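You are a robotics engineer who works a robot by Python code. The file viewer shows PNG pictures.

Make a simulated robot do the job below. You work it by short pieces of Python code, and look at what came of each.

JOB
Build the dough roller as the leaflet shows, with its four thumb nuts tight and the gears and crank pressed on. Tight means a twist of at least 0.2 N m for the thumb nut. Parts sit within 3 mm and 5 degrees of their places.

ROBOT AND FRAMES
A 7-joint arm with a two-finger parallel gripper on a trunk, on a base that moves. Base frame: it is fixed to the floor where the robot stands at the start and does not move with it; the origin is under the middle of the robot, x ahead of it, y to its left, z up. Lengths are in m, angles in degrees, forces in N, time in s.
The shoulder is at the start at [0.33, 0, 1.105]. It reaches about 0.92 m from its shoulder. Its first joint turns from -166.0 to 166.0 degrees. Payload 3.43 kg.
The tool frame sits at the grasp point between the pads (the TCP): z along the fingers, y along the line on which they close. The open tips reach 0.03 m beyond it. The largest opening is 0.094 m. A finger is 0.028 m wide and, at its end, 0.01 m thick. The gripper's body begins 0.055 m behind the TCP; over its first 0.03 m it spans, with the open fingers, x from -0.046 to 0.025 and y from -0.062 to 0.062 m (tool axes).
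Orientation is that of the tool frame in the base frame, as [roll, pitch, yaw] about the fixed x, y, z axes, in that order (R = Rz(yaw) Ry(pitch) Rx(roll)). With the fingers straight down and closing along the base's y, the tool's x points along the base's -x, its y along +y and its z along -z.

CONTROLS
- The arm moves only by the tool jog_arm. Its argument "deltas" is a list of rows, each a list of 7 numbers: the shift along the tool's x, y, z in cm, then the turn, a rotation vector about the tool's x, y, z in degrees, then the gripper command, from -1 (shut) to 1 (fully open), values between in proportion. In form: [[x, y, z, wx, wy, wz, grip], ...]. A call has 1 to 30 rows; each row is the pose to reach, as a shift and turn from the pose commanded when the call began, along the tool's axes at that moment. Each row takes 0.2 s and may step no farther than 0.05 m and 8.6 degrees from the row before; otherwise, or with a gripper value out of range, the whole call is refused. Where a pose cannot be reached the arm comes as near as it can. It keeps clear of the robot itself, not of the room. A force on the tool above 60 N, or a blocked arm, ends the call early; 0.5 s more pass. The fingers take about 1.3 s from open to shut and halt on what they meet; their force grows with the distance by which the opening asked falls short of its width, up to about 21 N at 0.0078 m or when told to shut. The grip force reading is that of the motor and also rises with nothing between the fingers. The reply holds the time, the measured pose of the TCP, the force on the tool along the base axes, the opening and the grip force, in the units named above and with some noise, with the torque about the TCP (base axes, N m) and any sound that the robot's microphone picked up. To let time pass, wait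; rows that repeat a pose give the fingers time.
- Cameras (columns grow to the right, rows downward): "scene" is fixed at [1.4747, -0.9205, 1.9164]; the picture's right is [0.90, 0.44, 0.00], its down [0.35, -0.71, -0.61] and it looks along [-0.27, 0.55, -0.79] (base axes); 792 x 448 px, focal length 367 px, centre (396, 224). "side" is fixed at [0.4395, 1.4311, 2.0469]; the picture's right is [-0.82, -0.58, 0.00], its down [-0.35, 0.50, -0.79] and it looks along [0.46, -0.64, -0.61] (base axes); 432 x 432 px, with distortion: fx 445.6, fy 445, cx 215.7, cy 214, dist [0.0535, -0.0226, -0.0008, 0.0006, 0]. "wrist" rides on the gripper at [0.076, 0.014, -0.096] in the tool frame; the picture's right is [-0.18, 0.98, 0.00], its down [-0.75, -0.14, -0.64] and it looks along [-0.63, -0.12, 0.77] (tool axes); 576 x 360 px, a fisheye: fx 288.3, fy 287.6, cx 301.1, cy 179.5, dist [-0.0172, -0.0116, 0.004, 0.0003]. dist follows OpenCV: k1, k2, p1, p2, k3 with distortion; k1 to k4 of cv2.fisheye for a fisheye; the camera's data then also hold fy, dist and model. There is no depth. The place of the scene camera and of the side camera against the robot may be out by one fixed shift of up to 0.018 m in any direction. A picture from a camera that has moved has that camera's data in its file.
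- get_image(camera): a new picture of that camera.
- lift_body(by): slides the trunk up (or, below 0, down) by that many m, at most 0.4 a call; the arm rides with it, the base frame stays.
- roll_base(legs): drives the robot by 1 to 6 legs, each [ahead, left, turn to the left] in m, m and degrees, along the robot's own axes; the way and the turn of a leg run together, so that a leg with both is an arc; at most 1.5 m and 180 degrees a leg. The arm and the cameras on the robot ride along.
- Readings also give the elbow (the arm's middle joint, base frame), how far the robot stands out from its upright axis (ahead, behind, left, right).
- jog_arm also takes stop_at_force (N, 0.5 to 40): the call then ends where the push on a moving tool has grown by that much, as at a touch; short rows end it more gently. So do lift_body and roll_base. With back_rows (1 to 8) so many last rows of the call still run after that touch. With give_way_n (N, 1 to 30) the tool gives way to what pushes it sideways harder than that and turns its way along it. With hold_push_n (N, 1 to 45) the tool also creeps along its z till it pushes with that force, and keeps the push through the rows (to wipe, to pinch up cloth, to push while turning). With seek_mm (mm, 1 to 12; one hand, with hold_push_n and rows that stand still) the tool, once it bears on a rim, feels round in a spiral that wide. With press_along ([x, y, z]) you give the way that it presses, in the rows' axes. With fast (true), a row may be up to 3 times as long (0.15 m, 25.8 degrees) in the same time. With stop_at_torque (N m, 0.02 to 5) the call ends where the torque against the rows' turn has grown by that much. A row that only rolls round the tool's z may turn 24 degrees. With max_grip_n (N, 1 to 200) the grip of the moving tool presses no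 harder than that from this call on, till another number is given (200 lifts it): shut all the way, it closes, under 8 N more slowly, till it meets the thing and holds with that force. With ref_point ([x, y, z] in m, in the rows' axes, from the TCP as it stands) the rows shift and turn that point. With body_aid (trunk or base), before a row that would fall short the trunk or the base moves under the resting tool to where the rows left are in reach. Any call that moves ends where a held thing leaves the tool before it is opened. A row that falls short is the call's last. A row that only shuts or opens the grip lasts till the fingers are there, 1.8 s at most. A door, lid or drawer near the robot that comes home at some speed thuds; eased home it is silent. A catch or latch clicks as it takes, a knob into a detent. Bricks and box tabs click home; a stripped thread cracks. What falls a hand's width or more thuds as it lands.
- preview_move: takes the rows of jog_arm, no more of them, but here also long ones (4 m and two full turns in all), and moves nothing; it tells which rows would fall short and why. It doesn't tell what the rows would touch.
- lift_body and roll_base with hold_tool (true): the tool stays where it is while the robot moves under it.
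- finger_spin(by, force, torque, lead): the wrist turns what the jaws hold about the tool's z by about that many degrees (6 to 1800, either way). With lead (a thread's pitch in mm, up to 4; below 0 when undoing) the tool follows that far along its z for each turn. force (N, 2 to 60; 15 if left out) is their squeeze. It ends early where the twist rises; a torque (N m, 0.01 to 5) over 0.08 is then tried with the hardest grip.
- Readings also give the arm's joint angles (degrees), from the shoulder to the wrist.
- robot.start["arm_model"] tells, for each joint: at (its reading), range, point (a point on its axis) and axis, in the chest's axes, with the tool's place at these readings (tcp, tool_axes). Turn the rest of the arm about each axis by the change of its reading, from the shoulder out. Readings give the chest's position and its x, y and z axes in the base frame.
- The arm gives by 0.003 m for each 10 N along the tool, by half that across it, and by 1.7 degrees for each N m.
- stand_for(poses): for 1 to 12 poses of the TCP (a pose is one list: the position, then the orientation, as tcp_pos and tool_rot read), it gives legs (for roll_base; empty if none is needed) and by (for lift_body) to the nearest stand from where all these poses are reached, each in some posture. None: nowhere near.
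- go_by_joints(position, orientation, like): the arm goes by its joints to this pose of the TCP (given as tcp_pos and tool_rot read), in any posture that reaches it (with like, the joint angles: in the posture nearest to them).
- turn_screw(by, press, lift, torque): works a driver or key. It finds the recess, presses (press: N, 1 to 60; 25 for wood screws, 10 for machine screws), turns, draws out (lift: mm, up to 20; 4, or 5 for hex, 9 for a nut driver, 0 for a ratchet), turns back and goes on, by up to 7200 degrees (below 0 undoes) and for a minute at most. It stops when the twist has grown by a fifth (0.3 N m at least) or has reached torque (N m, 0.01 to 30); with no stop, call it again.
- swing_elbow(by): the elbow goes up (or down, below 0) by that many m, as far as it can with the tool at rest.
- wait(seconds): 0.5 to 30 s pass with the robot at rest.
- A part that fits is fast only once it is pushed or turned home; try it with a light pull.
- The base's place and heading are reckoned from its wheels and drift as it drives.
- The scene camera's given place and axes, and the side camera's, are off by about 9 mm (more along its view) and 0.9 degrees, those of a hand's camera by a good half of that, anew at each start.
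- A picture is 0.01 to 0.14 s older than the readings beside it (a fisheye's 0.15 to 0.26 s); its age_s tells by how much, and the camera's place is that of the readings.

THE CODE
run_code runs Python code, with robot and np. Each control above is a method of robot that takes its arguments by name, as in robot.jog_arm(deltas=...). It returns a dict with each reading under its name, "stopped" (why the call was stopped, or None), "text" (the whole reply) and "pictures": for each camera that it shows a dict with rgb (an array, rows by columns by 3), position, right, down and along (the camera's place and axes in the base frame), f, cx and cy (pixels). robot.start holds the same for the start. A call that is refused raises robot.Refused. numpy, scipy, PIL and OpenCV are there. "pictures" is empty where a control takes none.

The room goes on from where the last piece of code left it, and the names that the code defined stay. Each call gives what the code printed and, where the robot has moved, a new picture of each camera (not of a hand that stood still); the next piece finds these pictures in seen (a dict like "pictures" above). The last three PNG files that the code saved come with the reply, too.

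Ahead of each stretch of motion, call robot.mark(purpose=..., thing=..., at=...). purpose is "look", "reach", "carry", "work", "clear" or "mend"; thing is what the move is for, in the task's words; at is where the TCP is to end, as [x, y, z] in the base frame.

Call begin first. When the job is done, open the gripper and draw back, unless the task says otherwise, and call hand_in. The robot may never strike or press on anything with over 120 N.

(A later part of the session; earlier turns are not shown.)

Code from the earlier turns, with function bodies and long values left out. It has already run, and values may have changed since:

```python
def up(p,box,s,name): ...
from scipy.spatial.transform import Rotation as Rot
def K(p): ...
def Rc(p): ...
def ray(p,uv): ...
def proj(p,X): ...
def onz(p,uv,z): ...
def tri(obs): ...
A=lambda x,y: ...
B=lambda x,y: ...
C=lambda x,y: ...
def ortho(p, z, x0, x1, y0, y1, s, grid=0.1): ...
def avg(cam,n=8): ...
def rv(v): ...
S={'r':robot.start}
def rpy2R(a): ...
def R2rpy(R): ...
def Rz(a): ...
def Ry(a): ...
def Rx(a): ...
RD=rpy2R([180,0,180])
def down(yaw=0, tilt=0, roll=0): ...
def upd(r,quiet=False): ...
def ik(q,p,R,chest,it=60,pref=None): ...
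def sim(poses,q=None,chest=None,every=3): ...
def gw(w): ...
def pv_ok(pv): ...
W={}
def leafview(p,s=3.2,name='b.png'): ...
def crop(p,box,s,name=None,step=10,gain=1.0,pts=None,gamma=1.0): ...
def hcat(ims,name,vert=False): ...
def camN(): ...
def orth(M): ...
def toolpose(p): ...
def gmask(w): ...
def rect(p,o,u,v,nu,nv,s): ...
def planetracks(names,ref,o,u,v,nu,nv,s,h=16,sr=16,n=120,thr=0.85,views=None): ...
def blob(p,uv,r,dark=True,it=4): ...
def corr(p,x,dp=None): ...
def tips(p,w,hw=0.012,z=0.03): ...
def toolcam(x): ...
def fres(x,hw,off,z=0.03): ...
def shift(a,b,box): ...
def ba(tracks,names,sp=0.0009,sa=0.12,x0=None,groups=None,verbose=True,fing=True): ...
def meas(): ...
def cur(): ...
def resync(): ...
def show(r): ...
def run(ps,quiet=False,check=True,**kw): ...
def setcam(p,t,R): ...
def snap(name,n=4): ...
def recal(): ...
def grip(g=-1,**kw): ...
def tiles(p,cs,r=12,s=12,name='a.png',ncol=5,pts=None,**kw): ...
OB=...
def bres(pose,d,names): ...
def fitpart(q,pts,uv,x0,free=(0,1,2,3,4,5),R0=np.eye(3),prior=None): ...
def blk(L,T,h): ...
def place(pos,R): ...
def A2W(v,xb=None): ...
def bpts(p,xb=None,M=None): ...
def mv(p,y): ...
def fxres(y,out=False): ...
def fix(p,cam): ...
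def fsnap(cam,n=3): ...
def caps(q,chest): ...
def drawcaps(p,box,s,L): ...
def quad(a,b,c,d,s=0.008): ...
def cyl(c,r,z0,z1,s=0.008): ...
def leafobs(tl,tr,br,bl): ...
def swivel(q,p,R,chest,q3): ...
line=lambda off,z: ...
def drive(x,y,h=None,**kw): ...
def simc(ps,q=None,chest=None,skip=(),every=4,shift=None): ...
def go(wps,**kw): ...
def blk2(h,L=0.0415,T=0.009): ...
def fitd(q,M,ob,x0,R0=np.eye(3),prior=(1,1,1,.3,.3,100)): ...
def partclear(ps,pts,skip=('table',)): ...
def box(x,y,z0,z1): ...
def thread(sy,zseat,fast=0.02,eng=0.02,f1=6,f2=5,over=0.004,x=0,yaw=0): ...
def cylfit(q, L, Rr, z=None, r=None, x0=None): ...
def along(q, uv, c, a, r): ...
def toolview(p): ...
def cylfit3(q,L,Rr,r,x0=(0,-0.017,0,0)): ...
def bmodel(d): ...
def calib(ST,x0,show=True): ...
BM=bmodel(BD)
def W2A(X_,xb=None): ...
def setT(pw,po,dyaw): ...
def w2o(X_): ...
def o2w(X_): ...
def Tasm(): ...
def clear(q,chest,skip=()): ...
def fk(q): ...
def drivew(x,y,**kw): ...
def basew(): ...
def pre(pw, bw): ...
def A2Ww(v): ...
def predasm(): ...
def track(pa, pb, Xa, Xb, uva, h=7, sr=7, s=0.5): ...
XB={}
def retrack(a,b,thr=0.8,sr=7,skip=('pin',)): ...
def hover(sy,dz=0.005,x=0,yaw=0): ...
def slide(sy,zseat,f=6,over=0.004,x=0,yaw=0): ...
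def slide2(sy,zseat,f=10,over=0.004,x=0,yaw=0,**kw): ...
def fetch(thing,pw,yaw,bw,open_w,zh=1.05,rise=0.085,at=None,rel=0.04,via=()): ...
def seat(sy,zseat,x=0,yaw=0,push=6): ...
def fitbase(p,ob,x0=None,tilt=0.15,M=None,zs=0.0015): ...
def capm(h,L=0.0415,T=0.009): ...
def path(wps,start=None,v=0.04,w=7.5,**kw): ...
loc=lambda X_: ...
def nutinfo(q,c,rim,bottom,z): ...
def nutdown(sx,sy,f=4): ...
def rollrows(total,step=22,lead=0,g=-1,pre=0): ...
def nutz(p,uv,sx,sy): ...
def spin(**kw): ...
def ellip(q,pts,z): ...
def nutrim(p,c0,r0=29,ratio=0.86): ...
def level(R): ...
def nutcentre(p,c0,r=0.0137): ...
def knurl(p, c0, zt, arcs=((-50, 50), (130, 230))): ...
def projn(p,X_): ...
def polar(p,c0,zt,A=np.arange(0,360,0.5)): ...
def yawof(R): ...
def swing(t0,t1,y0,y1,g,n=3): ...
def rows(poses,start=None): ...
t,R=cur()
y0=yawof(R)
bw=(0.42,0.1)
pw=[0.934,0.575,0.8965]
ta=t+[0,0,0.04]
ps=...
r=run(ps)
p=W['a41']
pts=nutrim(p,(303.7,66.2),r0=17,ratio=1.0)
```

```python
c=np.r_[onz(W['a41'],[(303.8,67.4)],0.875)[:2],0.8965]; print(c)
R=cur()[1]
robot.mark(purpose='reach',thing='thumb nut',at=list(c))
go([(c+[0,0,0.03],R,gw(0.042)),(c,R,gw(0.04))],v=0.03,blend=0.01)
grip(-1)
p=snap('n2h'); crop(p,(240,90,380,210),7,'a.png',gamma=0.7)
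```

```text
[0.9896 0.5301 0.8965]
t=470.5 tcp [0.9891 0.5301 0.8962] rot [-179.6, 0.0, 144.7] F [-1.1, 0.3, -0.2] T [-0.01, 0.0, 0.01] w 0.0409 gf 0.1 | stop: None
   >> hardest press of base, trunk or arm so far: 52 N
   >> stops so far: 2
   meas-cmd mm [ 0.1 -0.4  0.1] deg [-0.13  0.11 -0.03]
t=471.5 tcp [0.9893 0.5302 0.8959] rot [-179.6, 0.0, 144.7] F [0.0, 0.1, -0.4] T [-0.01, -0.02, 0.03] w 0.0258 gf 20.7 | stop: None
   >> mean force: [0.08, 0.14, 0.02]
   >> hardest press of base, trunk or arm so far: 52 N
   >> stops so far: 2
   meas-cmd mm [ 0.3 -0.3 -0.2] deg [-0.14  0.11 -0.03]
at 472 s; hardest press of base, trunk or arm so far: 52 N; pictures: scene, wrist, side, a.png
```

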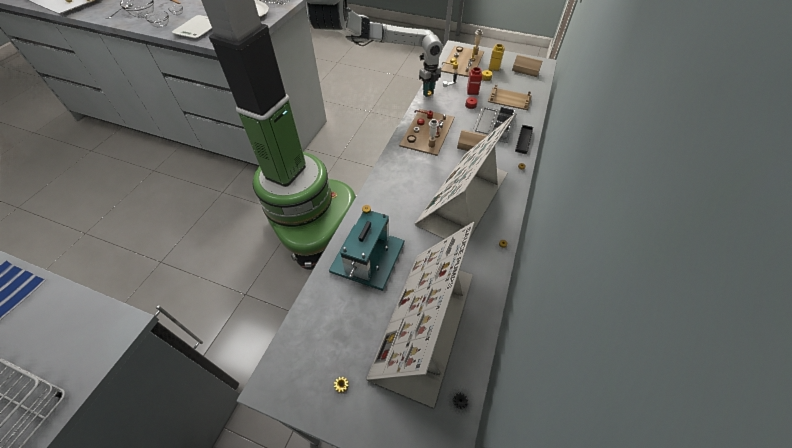

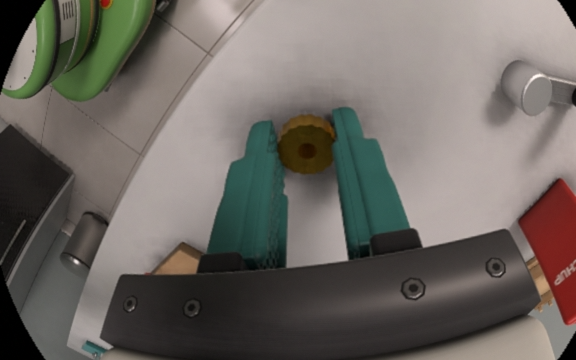

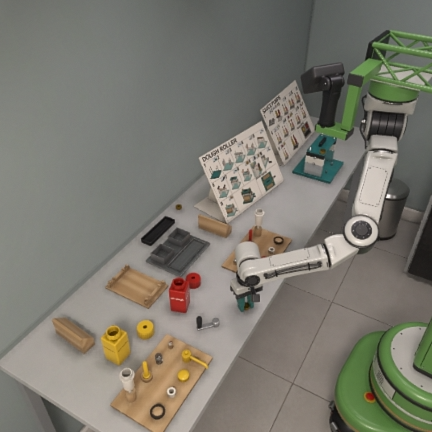

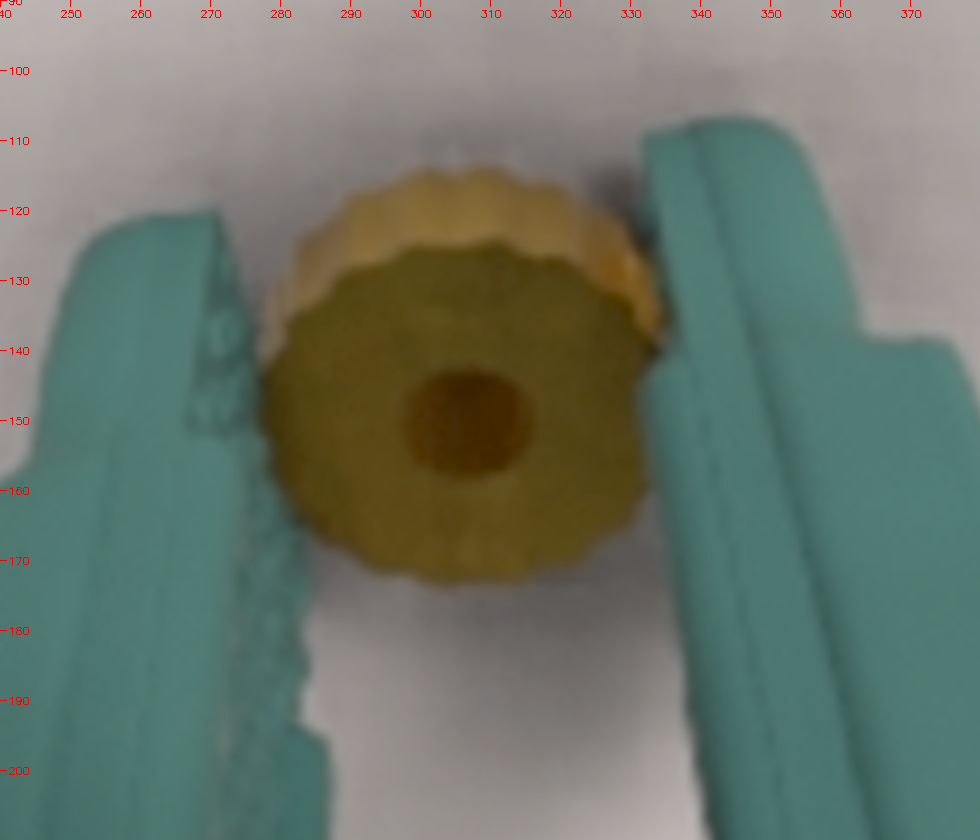

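```python
def inhand(p,uv,z):
    t,R=S['c']; X_=np.reshape(onz(p,[uv],t[2]-z),3); return R.T@(X_-t)
print(inhand(W['n2h'],(307,150.5),0.0215))
hcat([crop(W[k],(270,105,345,180),8,gamma=0.7) for k in('n1h','n2h')],'a.png')
def rodw(sx,sy,z=0.1358): return A2Ww([sx*0.03,sy*0.08,z])
print(rodw(1,-1),rodw(-1,1),S['r']['joint angles'])
bw=(0.49,-0.235); tgt=rodw(1,-1)+[0,0,0.06]
t,R=cur()
ps=path([(t+[0,0,0.07],None,None),(np.r_[w2o([0.95,0.38,1.05])],down(340),None),(pre(tgt,bw),down(365+S['T'][2]),None)],v=0.045,w=8,blend=0.03)
print(len(ps)); simc(ps); print(robot.preview_move(deltas=rows(ps))['text'][:200])
```

```text
[-0.0012 -0.0001  0.0215]
[ 1.1461 -0.4402  1.0158] [ 1.0727 -0.2859  1.0162] [-112.2, 56.9, 91.9, 67.6, -59.6, -76.9, 69.6]
19
0 [0.99  0.53  0.921] [-114.   59.   92.   72.  -60.  -79.   68.] e0.000 [0.7  0.39 1.21] (0.084, 'upper', 'bracket')
4 [0.989 0.409 1.018] [-121.   63.   95.  105.  -62.  -93.   36.] e0.000 [0.66 0.38 1.23] (0.088, 'upper', 'bracket')
8 [1.005 0.241 1.055] [-111.   62.  100.  128.  -62. -100.   -6.] e0.000 [0.71 0.4  1.22] (0.078, 'upper', 'bracket')
12 [1.034 0.066 1.064] [ -78.   58.   98.  133.  -60. -106.  -49.] e0.000 [0.89 0.36 1.2 ] (0.069, 'upper', 'bracket')
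16 [ 1.064 -0.108  1.073] [ -39.   59.   89.  119.  -63. -105.  -80.] e0.000 [1.05 0.22 1.21] (0.095, 'upper', 'bracket')
18 [ 1.072 -0.156  1.076] [ -30.   62.   88.  113.  -65. -102.  -86.] e0.000 [1.08 0.17 1.23] (0.103, 'upper', 'bracket')
worst (0.067, 'upper', 'bracket')
every row is in reach
at 472 s; hardest press of base, trunk or arm so far: 52 N; pictures: scene, wrist, side, a.png
```

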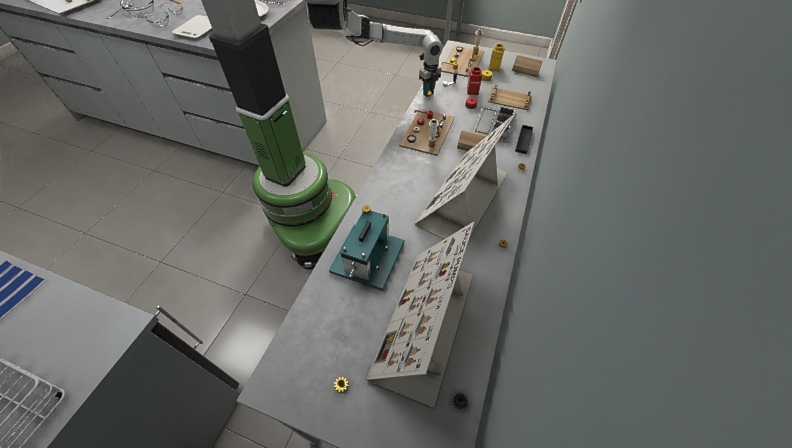

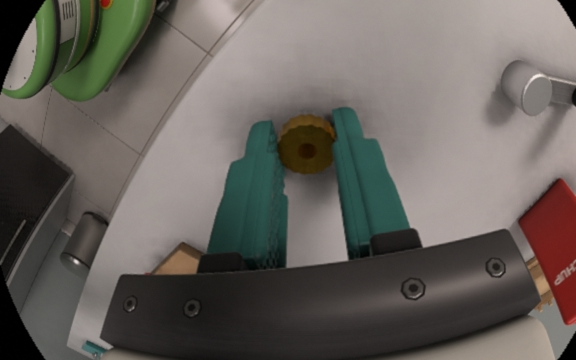

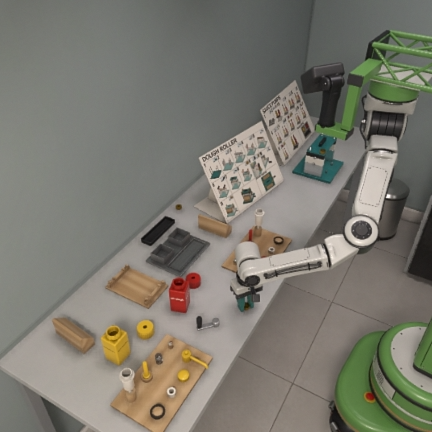

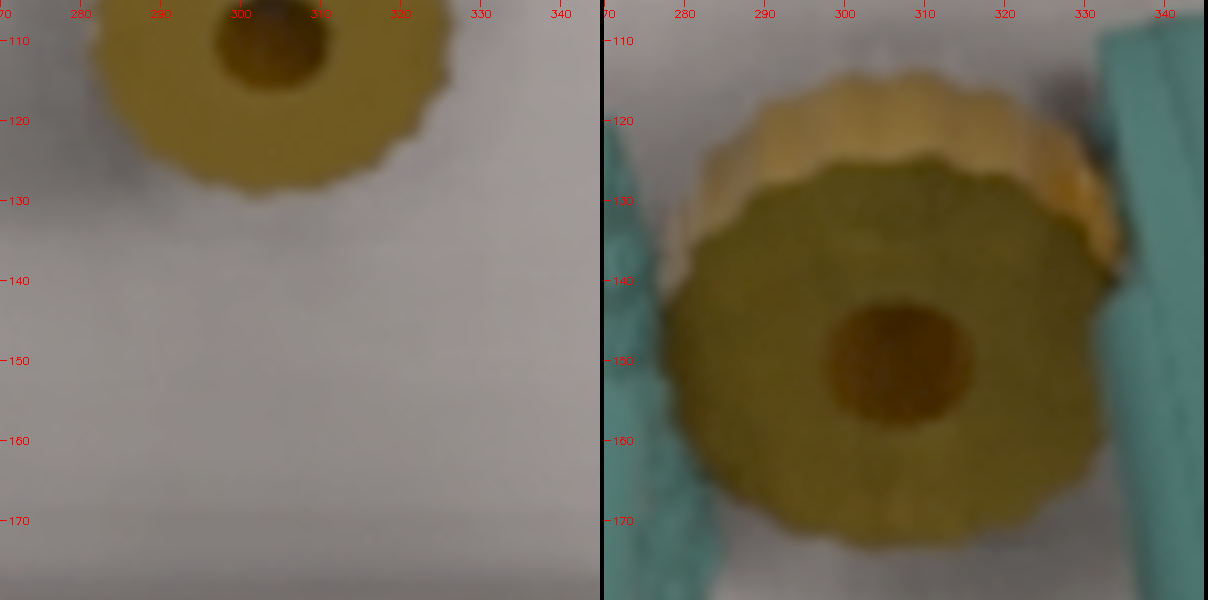

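```python
robot.mark(purpose='carry',thing='thumb nut',at=list(w2o(rodw(1,-1))+[0,0,0.025]))
r=run(ps)
if r['stopped']: raise RuntimeError(r['stopped'])
drivew(*bw); upd(robot.wait(seconds=0.5),True); predasm()
p=snap('a42'); b=bpts(p)
ks=[k for k in b if k.startswith(('tip','cor','ptop','h3','o3','i3'))]
crop(p,(0,0,576,360),2.5,'a.png',step=50,pts=[b[k] for k in ks],gamma=0.8)
print({k:b[k].round(1) for k in ks}); print(OB.keys()); print(OB[list(OB.keys())[-1]])
print({k:BM[k] for k in ks})
```

```text
t=475.7 tcp [ 1.0734 -0.155   1.0757] rot [179.9, 0.0, 179.7] F [-0.1, -0.1, -1.0] T [0.0, -0.01, 0.03] w 0.0256 gf 20.7 | stop: None
   >> hardest press of base, trunk or arm so far: 52 N
   >> stops so far: 2
   meas-cmd mm [ 2.1 -0.5 -0.4] deg [ 0.14 -0.06 -0.02]
t=478.1 tcp [ 1.1073 -0.4997  1.0746] rot [179.9, 0.1, 179.5] F [0.3, -0.6, -1.1] T [0.04, -0.01, 0.03] w 0.0256 gf 20.8 | stop: None
   >> hardest press of base, trunk or arm so far: 52 N
   >> stops so far: 2
{'tipnl': array([539.2,   6.5]), 'cornl': array([455.2, -70.5]), 'ptopnl': array([414.6, -37.9]), 'tipnr': array([280.6,  10.2]), 'cornr': array([255.8, -60. ]), 'ptopnr': array([328.8, -33.4]), 'tipfl': array([531.4,  89.2]), 'corfl': array([461.5,  89. ]), 'ptopfl': array([422.3,  62.1]), 'tipfr': array([303.6, 112.9]), 'corfr': array([296.4, 110. ]), 'ptopfr': array([346.1,  70.2]), 'o3nl': array([526.2, -14.1]), 'i3nl': array([508.2, -17.6]), 'o3fl': array([519.4,  89.5]), 'i3fl': array([503.1,  90.2]), 'h3nl': array([517.8,  -0.4]), 'h3fl': array([513.3,  76. ]), 'o3nr': array([262.7,  -9.1]), 'i3nr': array([294.4, -15.7]), 'o3fr': array([292.8, 114.8]), 'i3fr': array([319.7, 110.1]), 'h3nr': array([282.8,   6. ]), 'h3fr': array([302.9,  96.7])}
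dict_keys(['a1', 'over0', 'a2', 'a4', 'a7', 'c0', 'a3', 'a6', 'a8', 'a10', 'a11', 'a12', 'a13', 'a15', 'a16', 'a18', 'a19', 'a21', 'a23', 'a24', 'a27', 'a29', 'a30', 'a33'])
{'cornl': (236.6, 83), 'tipfl': (415.3, 68.3), 'corfr': (479.3, 128.3), 'tipnl': (305.7, 136.3)}
{'tipnl': array([-0.03  ,  0.08  ,  0.1358]), 'cornl': array([-0.0934,  0.0974,  0.    ]), 'ptopnl': array([-0.052 ,  0.0399,  0.0141]), 'tipnr': array([-0.03  , -0.08  ,  0.1358]), 'cornr': array([-0.0934, -0.0974,  0.    ]), 'ptopnr': array([-0.052 , -0.0399,  0.0141]), 'tipfl': array([0.03  , 0.08  , 0.1358]), 'corfl': array([0.0934, 0.0974, 0.    ]), 'ptopfl': array([0.052 , 0.0399, 0.0141]), 'tipfr': array([ 0.03  , -0.08  ,  0.1358]), 'corfr': array([ 0.0934, -0.0974,  0.    ]), 'ptopfr': array([ 0.052 , -0.0399,  0.0141]), 'o3nl': array([-0.0417,  0.089 ,  0.1125]), 'i3nl': array([-0.0417,  0.071 ,  0.1125]), 'o3fl': array([0.0417, 0.089 , 0.1125]), 'i3fl': array([0.0417, 0.071 , 0.1125]), 'h3nl': array([-0.03  ,  0.08  ,  0.1125]), 'h3fl': array([0.03  , 0.08  , 0.1125]), 'o3nr': array([-0.0417, -0.089 ,  0.1125]), 'i3nr': array([-0.0417, -0.071 ,  0.1125]), 'o3fr': array([ 0.0417, -0.089 ,  0.1125]), 'i3fr': array([ 0.0417, -0.071 ,  0.1125]), 'h3nr': array([-0.03  , -0.08  ,  0.1125]), 'h3fr': array([ 0.03  , -0.08  ,  0.1125])}
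at 479 s; hardest press of base, trunk or arm so far: 52 N; pictures: scene, wrist, side, a.png
```

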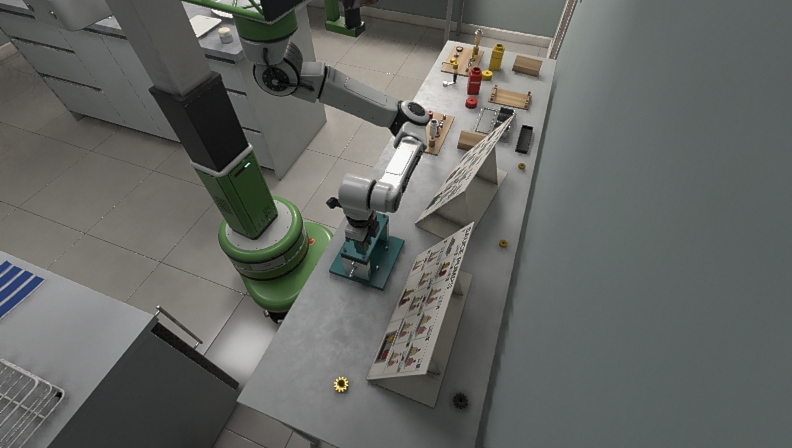

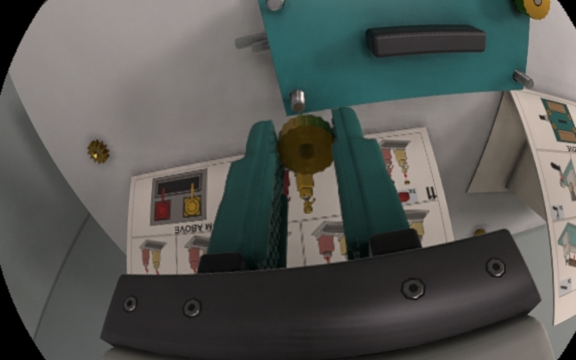

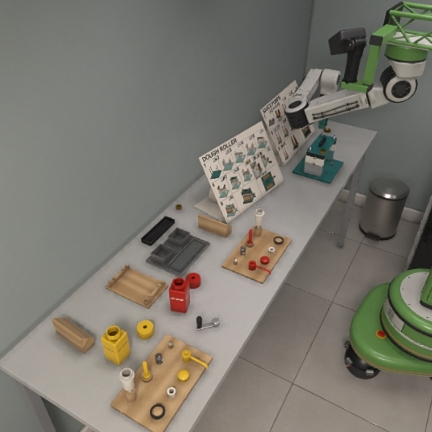

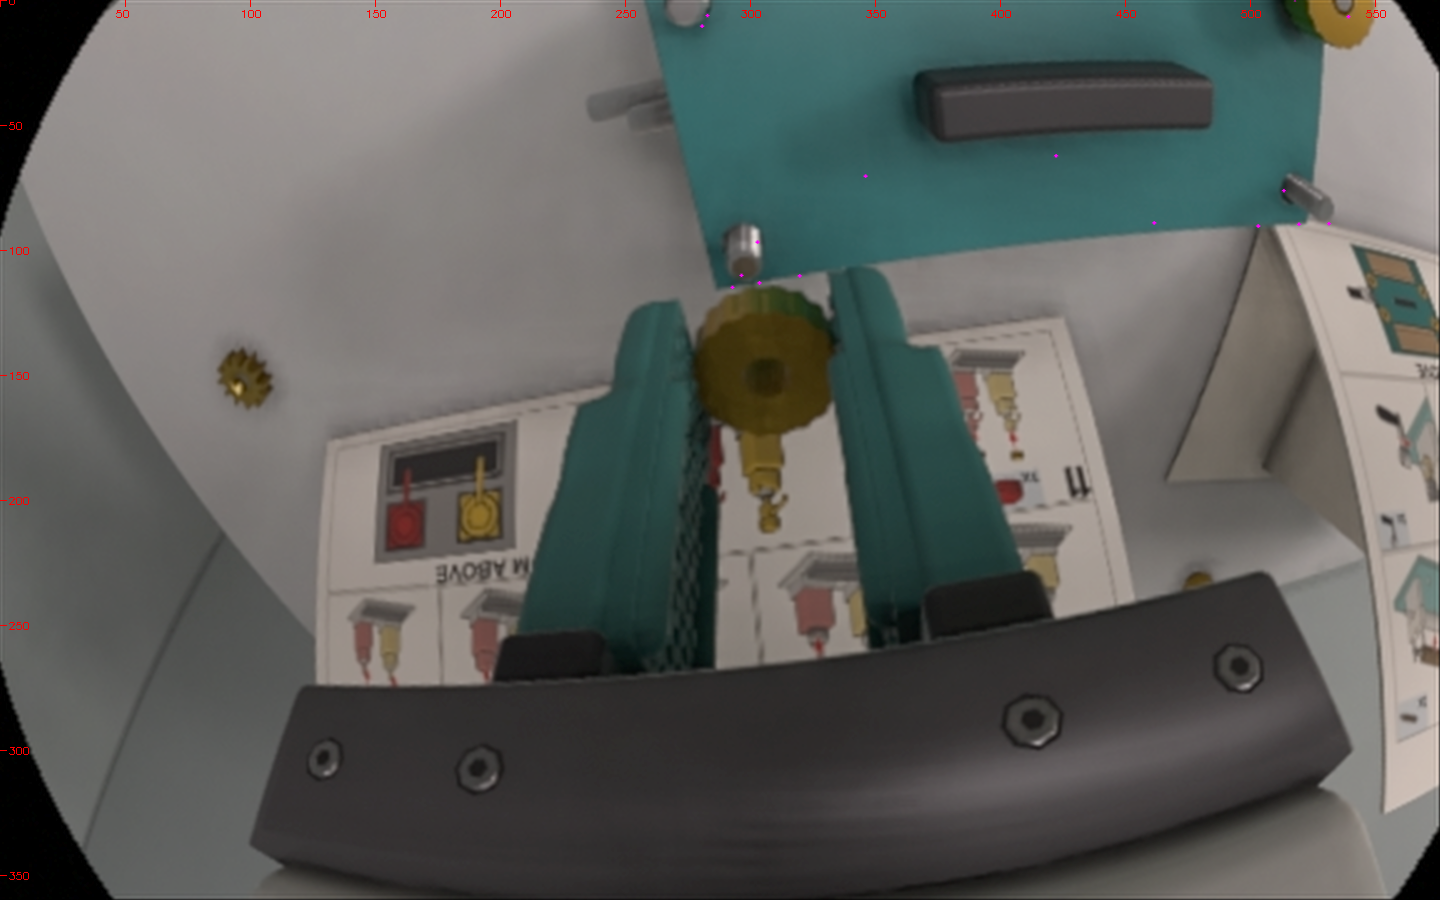

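```python
p=W['a42']
hcat([crop(p,(283,85,313,115),14,step=5,gamma=0.8),crop(p,(260,-5,290,25),14,step=5,gamma=0.8),crop(p,(510,65,540,95),14,step=5,gamma=0.8),crop(p,(522,-8,552,22),14,step=5,gamma=0.8)],'a.png')
c,pts=nutcentre(p,(306.5,149)); t,R=cur(); print(R.T@(c-t))
crop(p,(270,108,345,182),10,'b.png',pts=pts,gamma=0.6)
```

```text
[-0.0007 -0.0007  0.0209]
at 479 s; hardest press of base, trunk or arm so far: 52 N; pictures: a.png, b.png
```

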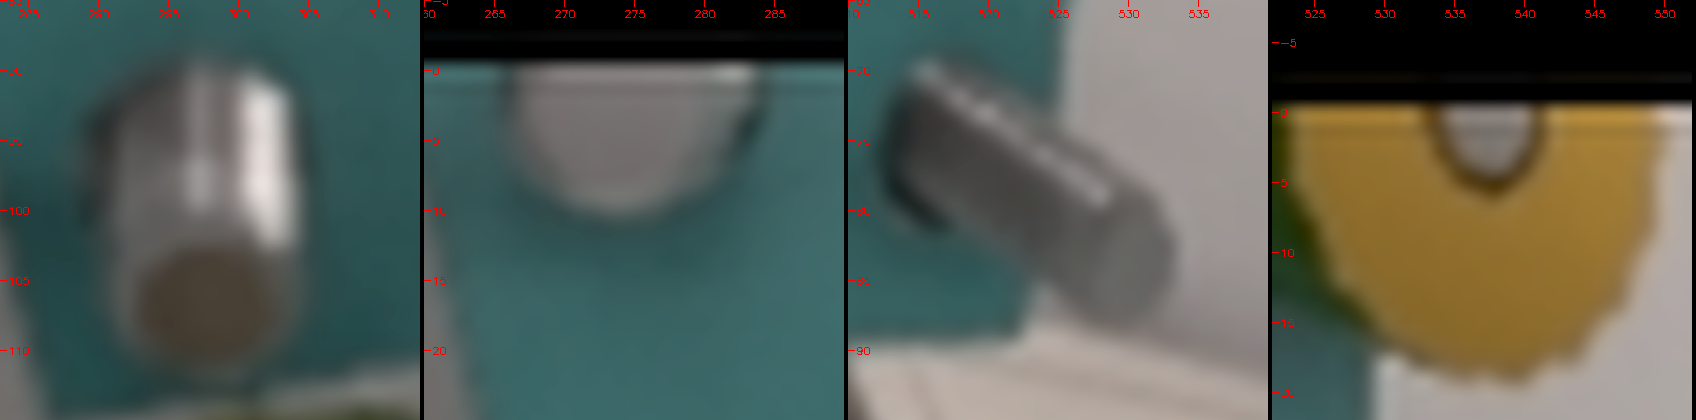

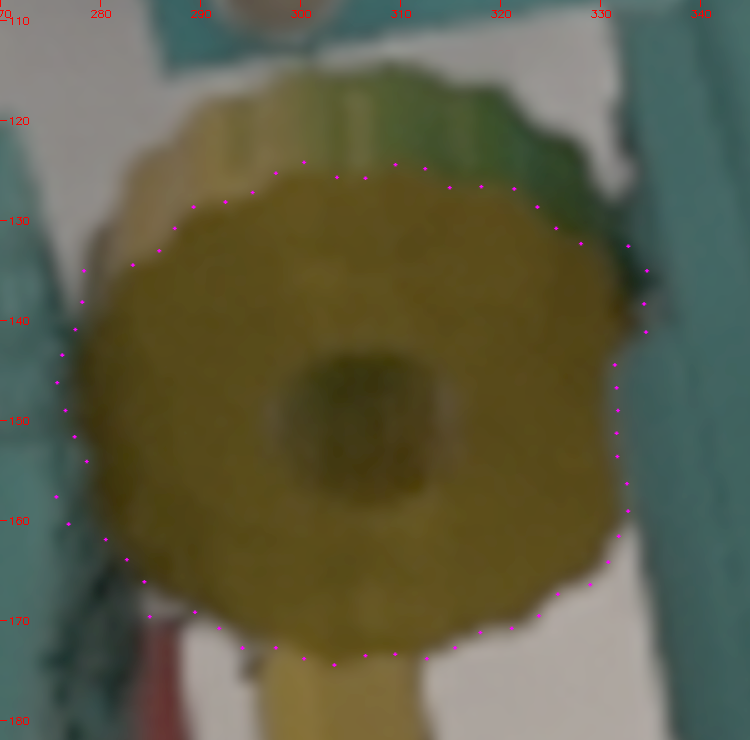

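```python
p=W['a42']
ob={'tipfr':(297.6,106.6),'tipnr':(273.8,3.6),'tipfl':(530,83.5),'tipnl':(537.3,0.8)}
xb,_=fitbase(p,ob,tilt=0.15); S['asm']=xb; XB['a42']=xb; OB['a42']=ob; Tasm()
h=inhand(p,(306.4,150.8),0.021); print(h, A2W([.03,-.08,.1358]), onz(p,[ob['tipfr']],A2W([.03,-.08,.1358])[2]))
S['held']=(np.array([h[0],h[1],0.035]),RD)
def nutdown(sx,sy,f=4,tip=None,depth=0.011):
    tip=A2W([sx*0.03,sy*0.08,0.1358]) if tip is None else tip
    h,_=S['held']; R=down(yawof(cur()[1])); t1=tip-R@h; print('corr',(t1-cur()[0])*1000); S['t1']=t1
    go([(t1+[0,0,0.010],R,None),(t1+[0,0,0.004],R,None)],v=0.012,blend=0,quiet=True)
    r=go([(t1-[0,0,depth],R,None)],v=0.004,blend=0,stop_at_force=f); print('nut bottom vs tip mm',(cur()[0]-t1)*1000)
tip=np.reshape(onz(p,[ob['tipfr']],A2W([.03,-.08,.1358])[2]),3)
nutdown(1,-1,tip=tip)
p=snap('a43'); crop(p,(240,70,380,200),6,'a.png',gamma=0.7)
```

```text
base [ 1.0745 -0.4225  0.8801  0.1036  0.1363 -0.4929] rms 0.36 max 0.64
[-0.0009 -0.0003  0.021 ] [ 1.1041 -0.503   1.0157] [ 1.1039 -0.5029  1.0157]
corr [ -4.7371  -3.0874 -24.321 ]
t=481.5 tcp [ 1.1032 -0.5028  1.0445] rot [179.9, 0.0, 179.5] F [1.3, 0.0, -1.2] T [-0.01, 0.0, 0.02] w 0.0255 gf 21.1 | stop: stopped in row 6: the force on the tool changed by as much as was asked; the commanded pose now lies on the row's line, as far along as the tool got
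   >> hardest press of base, trunk or arm so far: 52 N
   >> stops so far: 2
   >> stopped in row 6: the force on the tool changed by as much as was asked; the commanded pose now lies on the row's line, as far along as the tool got
   meas-cmd mm [ 0.2 -0.3  5.2] deg [0.05 0.01 0.01]
   (resynced)
nut bottom vs tip mm [ 0.1921 -0.3055 -5.7951]
at 482 s; hardest press of base, trunk or arm so far: 52 N; pictures: scene, wrist, side, a.png
```

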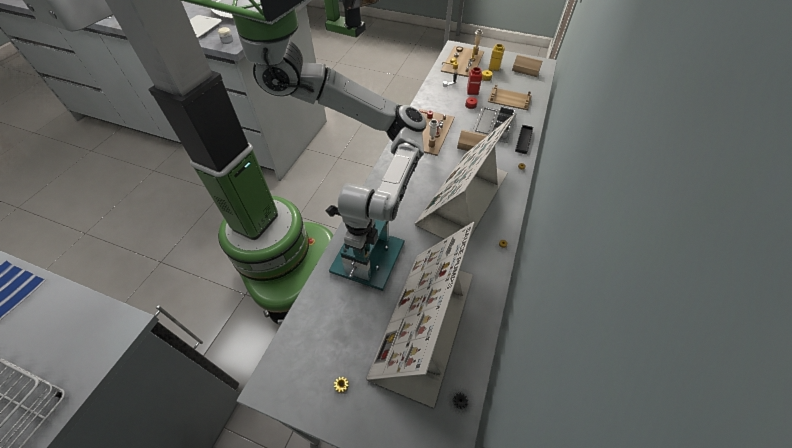

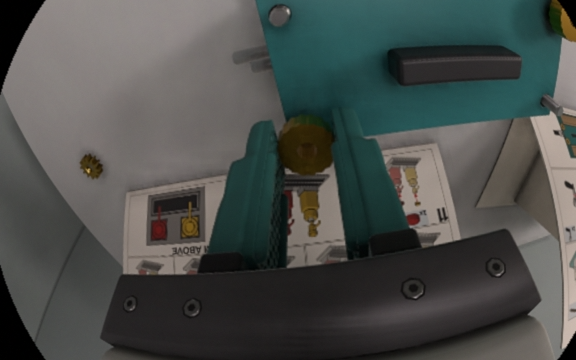

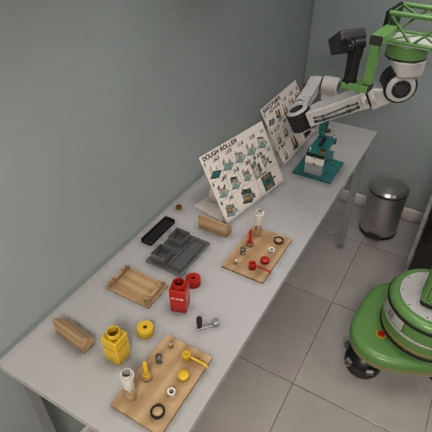

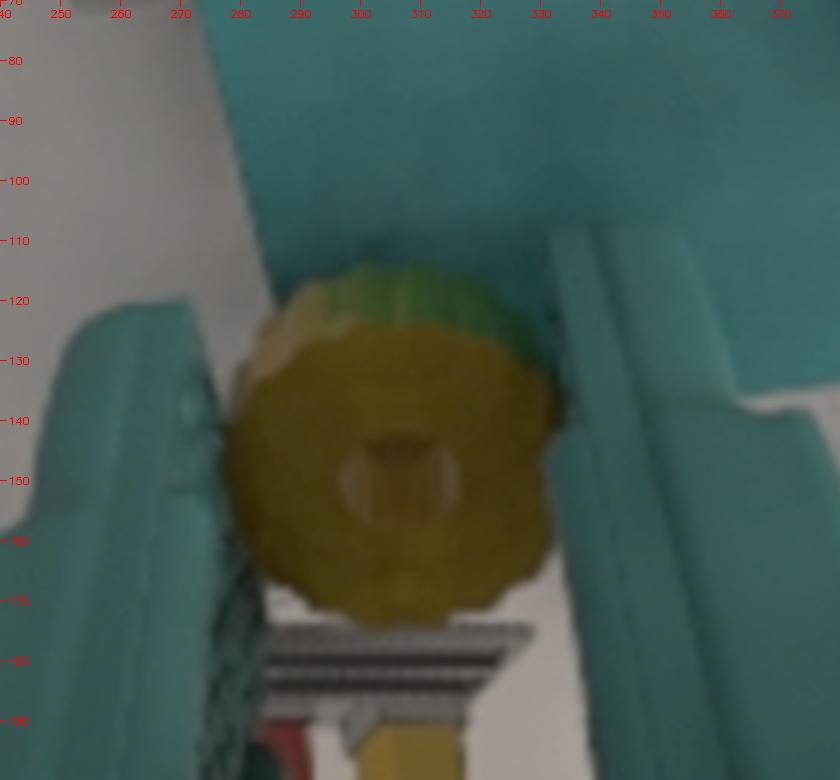

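```python
robot.mark(purpose='work',thing='thumb nut',at=list(cur()[0]-[0,0,0.009]))
t,R=cur(); R=down(yawof(R)); t1=S['t1']
r=go([(np.r_[t1[:2],t1[2]-0.011],R,None)],v=0.0015,blend=0,stop_at_force=5); print('nut bottom vs tip mm',(cur()[0]-t1)*1000)
p=snap('a44'); hcat([crop(W[k],(265,100,350,185),8,gamma=0.7) for k in('a42','a43','a44')],'a.png')
```

```text
t=483.4 tcp [ 1.1037 -0.5023  1.039 ] rot [-179.7, 0.4, 179.6] F [3.0, -1.9, -0.6] T [-0.02, -0.04, -0.04] w 0.0253 gf 21.7 | stop: stopped in row 5: the force on the tool changed by as much as was asked; the commanded pose now lies on the row's line, as far along as the tool got
   >> hardest press of base, trunk or arm so far: 52 N
   >> stops so far: 2
   >> stopped in row 5: the force on the tool changed by as much as was asked; the commanded pose now lies on the row's line, as far along as the tool got
   meas-cmd mm [ 0.2 -0.4 -0.1] deg [-0.25 -0.36  0.02]
   (resynced)
nut bottom vs tip mm [  0.2156  -0.4116 -11.1451]
at 483 s; hardest press of base, trunk or arm so far: 52 N; pictures: scene, wrist, side
```

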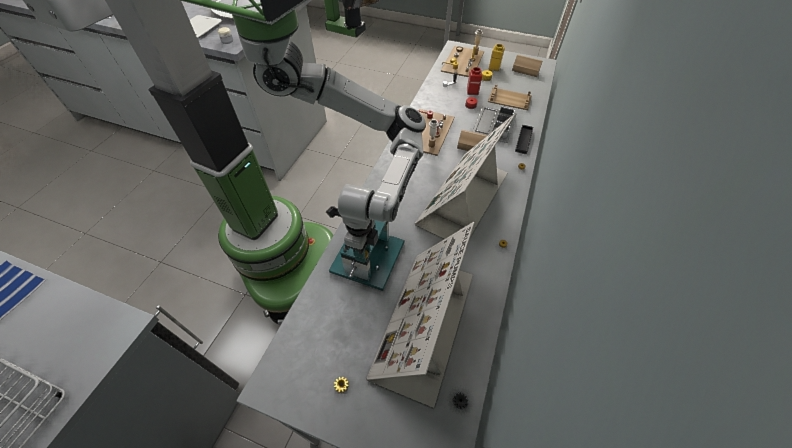

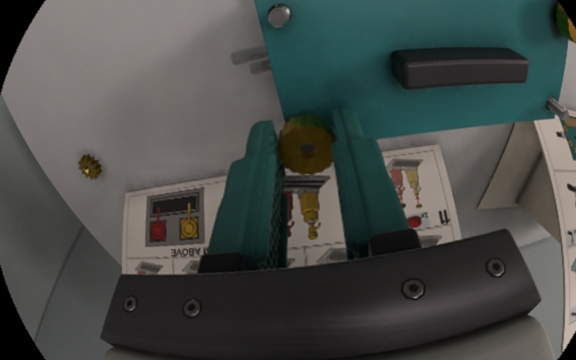

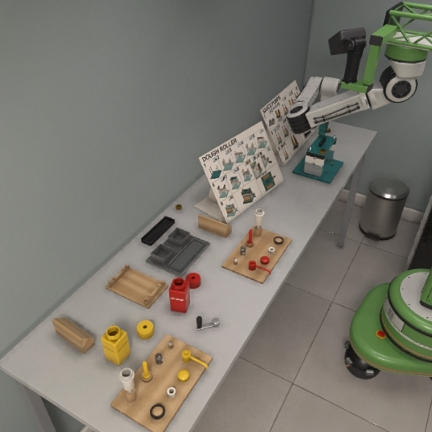

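```python
hcat([crop(W[k],(265,100,350,185),6,gamma=0.6) for k in('a42','a43','a44')],'c.png')
p=W['a44']; c,pts=nutcentre(p,(306.5,149)); t,R=cur(); print(R.T@(c-t), W2A(c))
print(S['r']['text'])
```

```text
[-0.0004 -0.0007  0.0204] [ 0.0296 -0.0809  0.1393]
time: 483.4
tcp_pos: [1.1037, -0.5023, 1.039]
tool_rot: [-179.7, 0.4, 179.6]
contact_force: [3.0, -1.9, -0.6]
torque: [-0.02, -0.04, -0.04]
gripper_width: 0.0253
grasp_force: 21.7
joint angles: [-30.1, 62.0, 93.6, 111.1, -62.1, -96.6, -85.8]
elbow: [1.1114, -0.1706, 1.2245]
joints allow a turn about the tool's z of: [270.0, -100.0]
trunk travel left (down, up): [-0.595, 0.015]
robot x, y, heading: [0.4687, -0.2395, -6.0]
stands out: [0.763, 0.45, 0.333, 0.34]
chest position: [0.7985, -0.2698, 1.3996]
chest axes: [[0.9944, -0.1056, -0.0003], [0.1056, 0.9944, 0.0], [0.0003, -0.0001, 1.0]]
hardest press of base, trunk or arm so far: 52 N
stops so far: 2
stopped in row 5: the force on the tool changed by as much as was asked; the commanded pose now lies on the row's line, as far along as the tool got
at 483 s; hardest press of base, trunk or arm so far: 52 N; pictures: c.png
```

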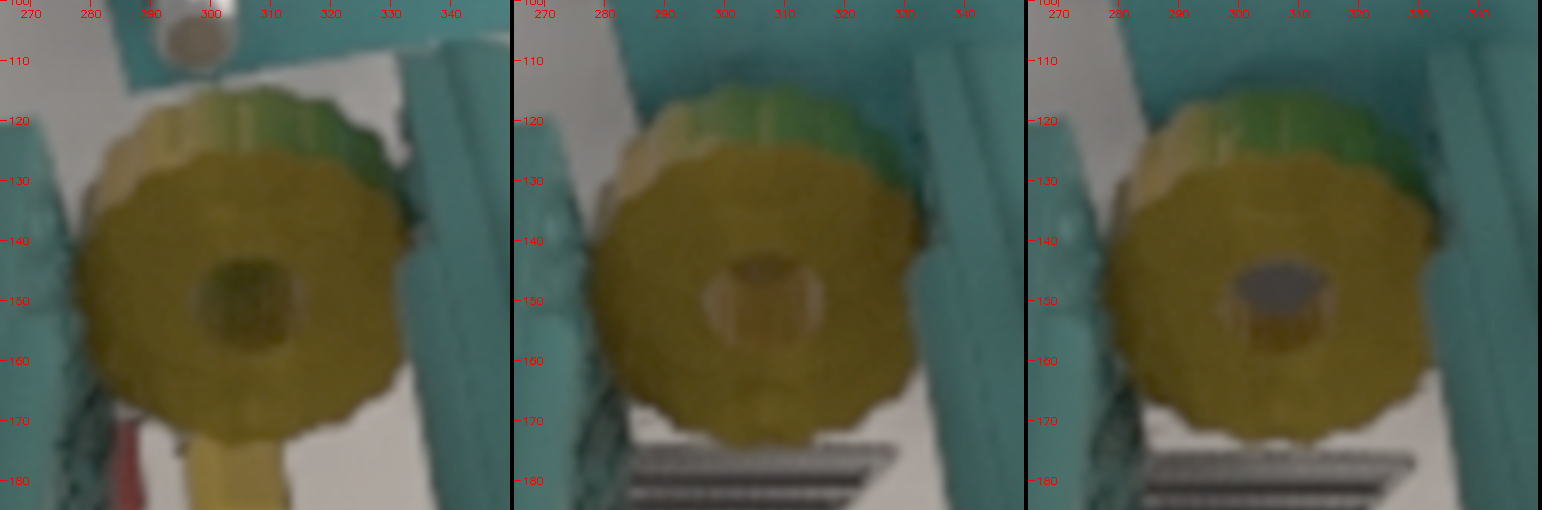

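```python
r=spin(by=1500,force=21,torque=0.25,lead=1.25); print(r['text'])
p=snap('a45'); crop(p,(200,40,420,220),5,'d.png',gamma=0.7)
```

```text
t=548.8 tcp [ 1.1045 -0.5019  1.035 ] rot [-179.6, 0.1, 35.4] F [-0.3, -0.2, 1.0] T [0.0, -0.01, 0.0] w 0.0404 gf 0.1 | stop: it turns too hard, or the strokes slip, at about 0.19 N m
   >> mean force: [-0.22, 0.05, 0.16]
   >> hardest press of base, trunk or arm so far: 52 N
   >> stops so far: 2
   >> fingers rolled: 1025.0
   >> strokes: 8
   >> stopped: it turns too hard, or the strokes slip, at about 0.19 N m
time: 548.8
tcp_pos: [1.1045, -0.5019, 1.035]
tool_rot: [-179.6, 0.1, 35.4]
contact_force: [-0.3, -0.2, 1.0]
mean force: [-0.22, 0.05, 0.16]
torque: [0.0, -0.01, 0.0]
gripper_width: 0.0404
grasp_force: 0.1
joint angles: [-30.8, 55.3, 88.9, 110.5, -57.6, -102.6, 62.7]
elbow: [1.091, -0.1772, 1.1909]
trunk travel left (down, up): [-0.595, 0.015]
robot x, y, heading: [0.4687, -0.2395, -6.0]
stands out: [0.768, 0.45, 0.333, 0.34]
chest position: [0.7983, -0.2697, 1.3997]
chest axes: [[0.9944, -0.1056, -0.0002], [0.1056, 0.9944, 0.0], [0.0002, 0.0, 1.0]]
hardest press of base, trunk or arm so far: 52 N
stops so far: 2
fingers rolled: 1025.0
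strokes: 8
stopped: it turns too hard, or the strokes slip, at about 0.19 N m
at 549 s; hardest press of base, trunk or arm so far: 52 N; pictures: scene, wrist, side, d.png
```

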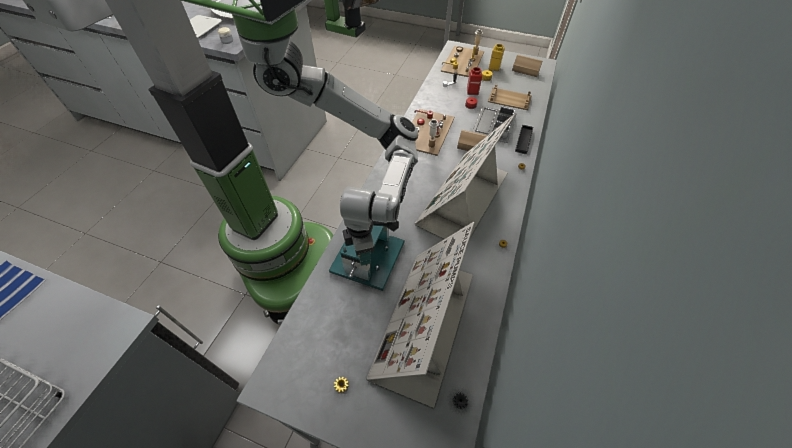

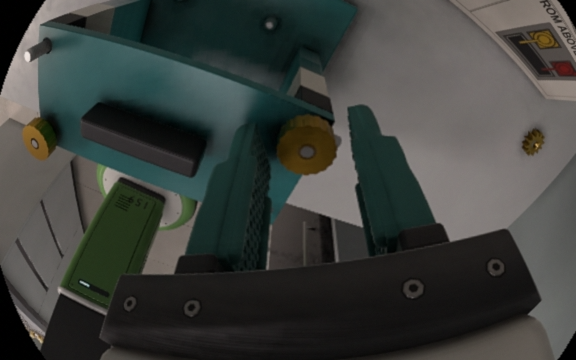

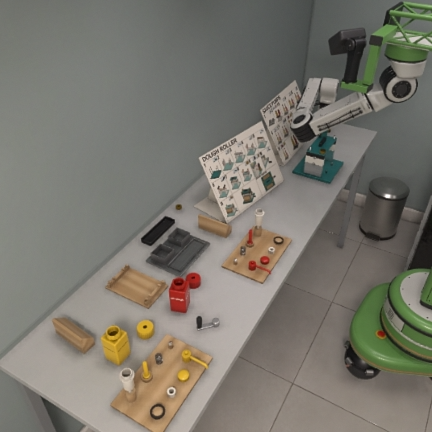

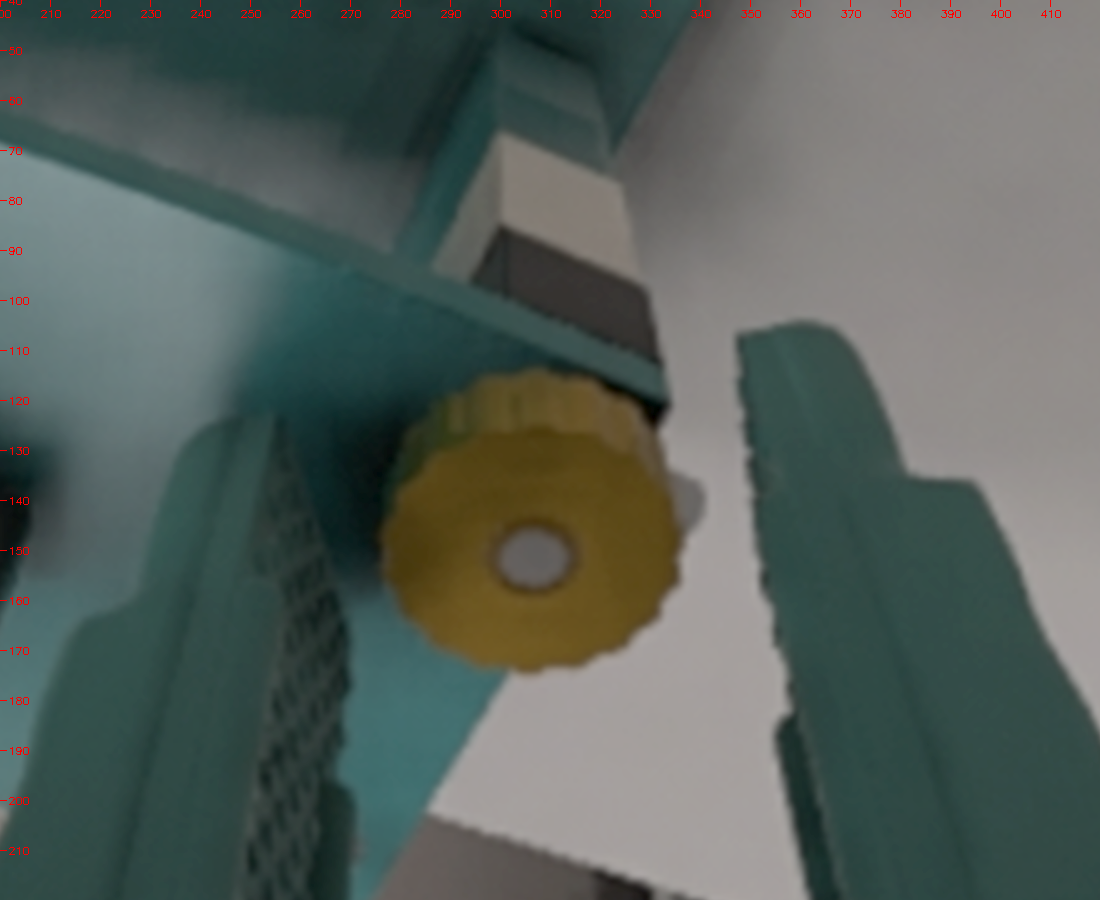

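```python
p=W['a45']; c,pts=nutcentre(p,(306.5,150)); t,R=cur(); print(R.T@(c-t), W2A(c))
tipz=A2W([.03,-.08,.1358])[2]; C=np.reshape(onz(p,[(306.6,151.8)],tipz),3); print(C,t)
R=down(yawof(R)); t1=np.r_[C[:2],tipz+0.0172]
robot.mark(purpose='work',thing='thumb nut',at=list(t1))
run([(t1,R,gw(0.036)),(t1,R,-1)],quiet=True,check=False); grip(-1,quiet=True)
r=run([(t1,R@Rz(a),-1) for a in np.arange(5,46,5)],stop_at_torque=0.27); print(r['text'])
```

```text
[-0.0004 -0.0001  0.0199] [ 0.0302 -0.0788  0.135 ]
[ 1.1045 -0.5017  1.0157] [ 1.1048 -0.5018  1.0348]
t=553.3 tcp [ 1.1046 -0.5029  1.0335] rot [-180.0, 0.3, -7.9] F [-0.4, 0.0, 0.3] T [-0.01, 0.04, -0.07] w 0.0255 gf 20.7 | stop: stopped in row 9: the torque grew by the amount asked; the commanded pose is now the measured one
   >> hardest press of base, trunk or arm so far: 52 N
   >> stops so far: 2
   >> stopped in row 9: the torque grew by the amount asked; the commanded pose is now the measured one
   meas-cmd mm [ 0.7 -1.1  0.8] deg [0.02 0.28 1.62]
   (resynced)
time: 553.3
tcp_pos: [1.1046, -0.5029, 1.0335]
tool_rot: [-180.0, 0.3, -7.9]
contact_force: [-0.4, 0.0, 0.3]
torque: [-0.01, 0.04, -0.07]
gripper_width: 0.0255
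grasp_force: 20.7
joint angles: [-29.7, 63.6, 95.4, 109.8, -63.7, -94.1, 101.3]
elbow: [1.1147, -0.1719, 1.2317]
joints allow a turn about the tool's z of: [80.0, -290.0]
trunk travel left (down, up): [-0.595, 0.015]
robot x, y, heading: [0.4687, -0.2395, -6.0]
stands out: [0.766, 0.45, 0.333, 0.34]
chest position: [0.7983, -0.2697, 1.3995]
chest axes: [[0.9944, -0.1057, -0.0002], [0.1057, 0.9944, 0.0], [0.0002, 0.0, 1.0]]
hardest press of base, trunk or arm so far: 52 N
stops so far: 2
stopped in row 9: the torque grew by the amount asked; the commanded pose is now the measured one
at 553 s; hardest press of base, trunk or arm so far: 52 N; pictures: scene, wrist, side
```

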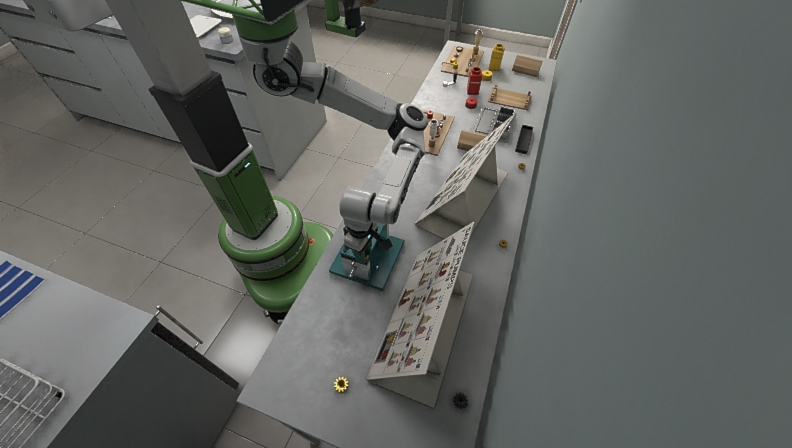

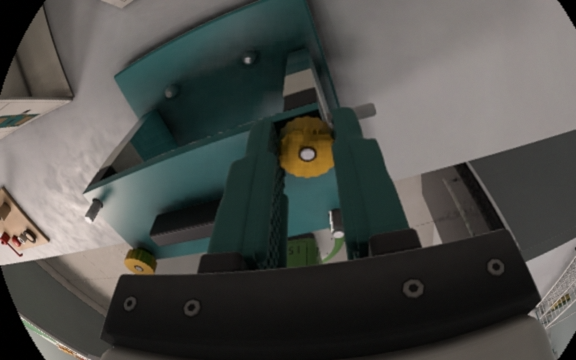

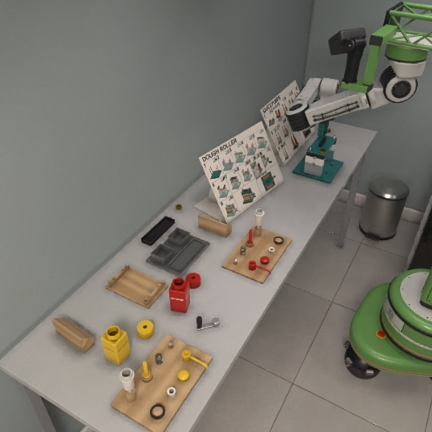

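```python
p=snap('a46'); crop(p,(270,108,345,182),8,'e.png',gamma=0.6)
def knurl(p,tipuv,zt,zn,N=18):
    C=np.reshape(onz(p,[tipuv],zt),3); c0=proj(p,np.r_[C[:2],zn]); yw=yawof(p['meas'][1])
    A=np.arange(-45,45,0.5)+yw; im=polar(p,c0,zn,A).astype(float); ye=(im[...,0]-im[...,2])
    v=np.clip((ye-ye[-12:].mean(0))/(ye[:12].mean(0)-ye[-12:].mean(0)+1e-6),0,1); rr=v.sum(0)*0.05+10
    r0=rr.mean(); rr=rr-np.polyval(np.polyfit(A-yw,rr,2),A-yw); z=np.mean(rr*np.exp(1j*N*np.radians(A)))
    return round(yw,1),round(r0,2),round(abs(z)*2,3),round(np.degrees(np.angle(z))/N,1)
print(knurl(W['a45'],(306.6,151.8),tipz,tipz-0.0007)); print(knurl(W['a46'],(307.3,154.6),tipz,tipz-0.0007))
for nm,c0 in zip(['n1a','n1b0','n1b1','n1b2'],[(306.8,151),(306.8,151),(307.5,153.3),(307.3,153)]): print(nm,knurl(W[nm],c0,1.0165,1.0158))
```

```text
(np.float64(-144.5), np.float64(13.61), np.float64(0.232), np.float64(3.5))
(np.float64(172.1), np.float64(13.75), np.float64(0.22), np.float64(0.8))
n1a (np.float64(140.5), np.float64(13.91), np.float64(0.211), np.float64(-8.6))
n1b0 (np.float64(131.7), np.float64(13.75), np.float64(0.208), np.float64(-6.9))
n1b1 (np.float64(122.8), np.float64(13.95), np.float64(0.211), np.float64(-8.2))
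n1b2 (np.float64(113.4), np.float64(13.99), np.float64(0.22), np.float64(-7.7))
at 553 s; hardest press of base, trunk or arm so far: 52 N; pictures: e.png
```

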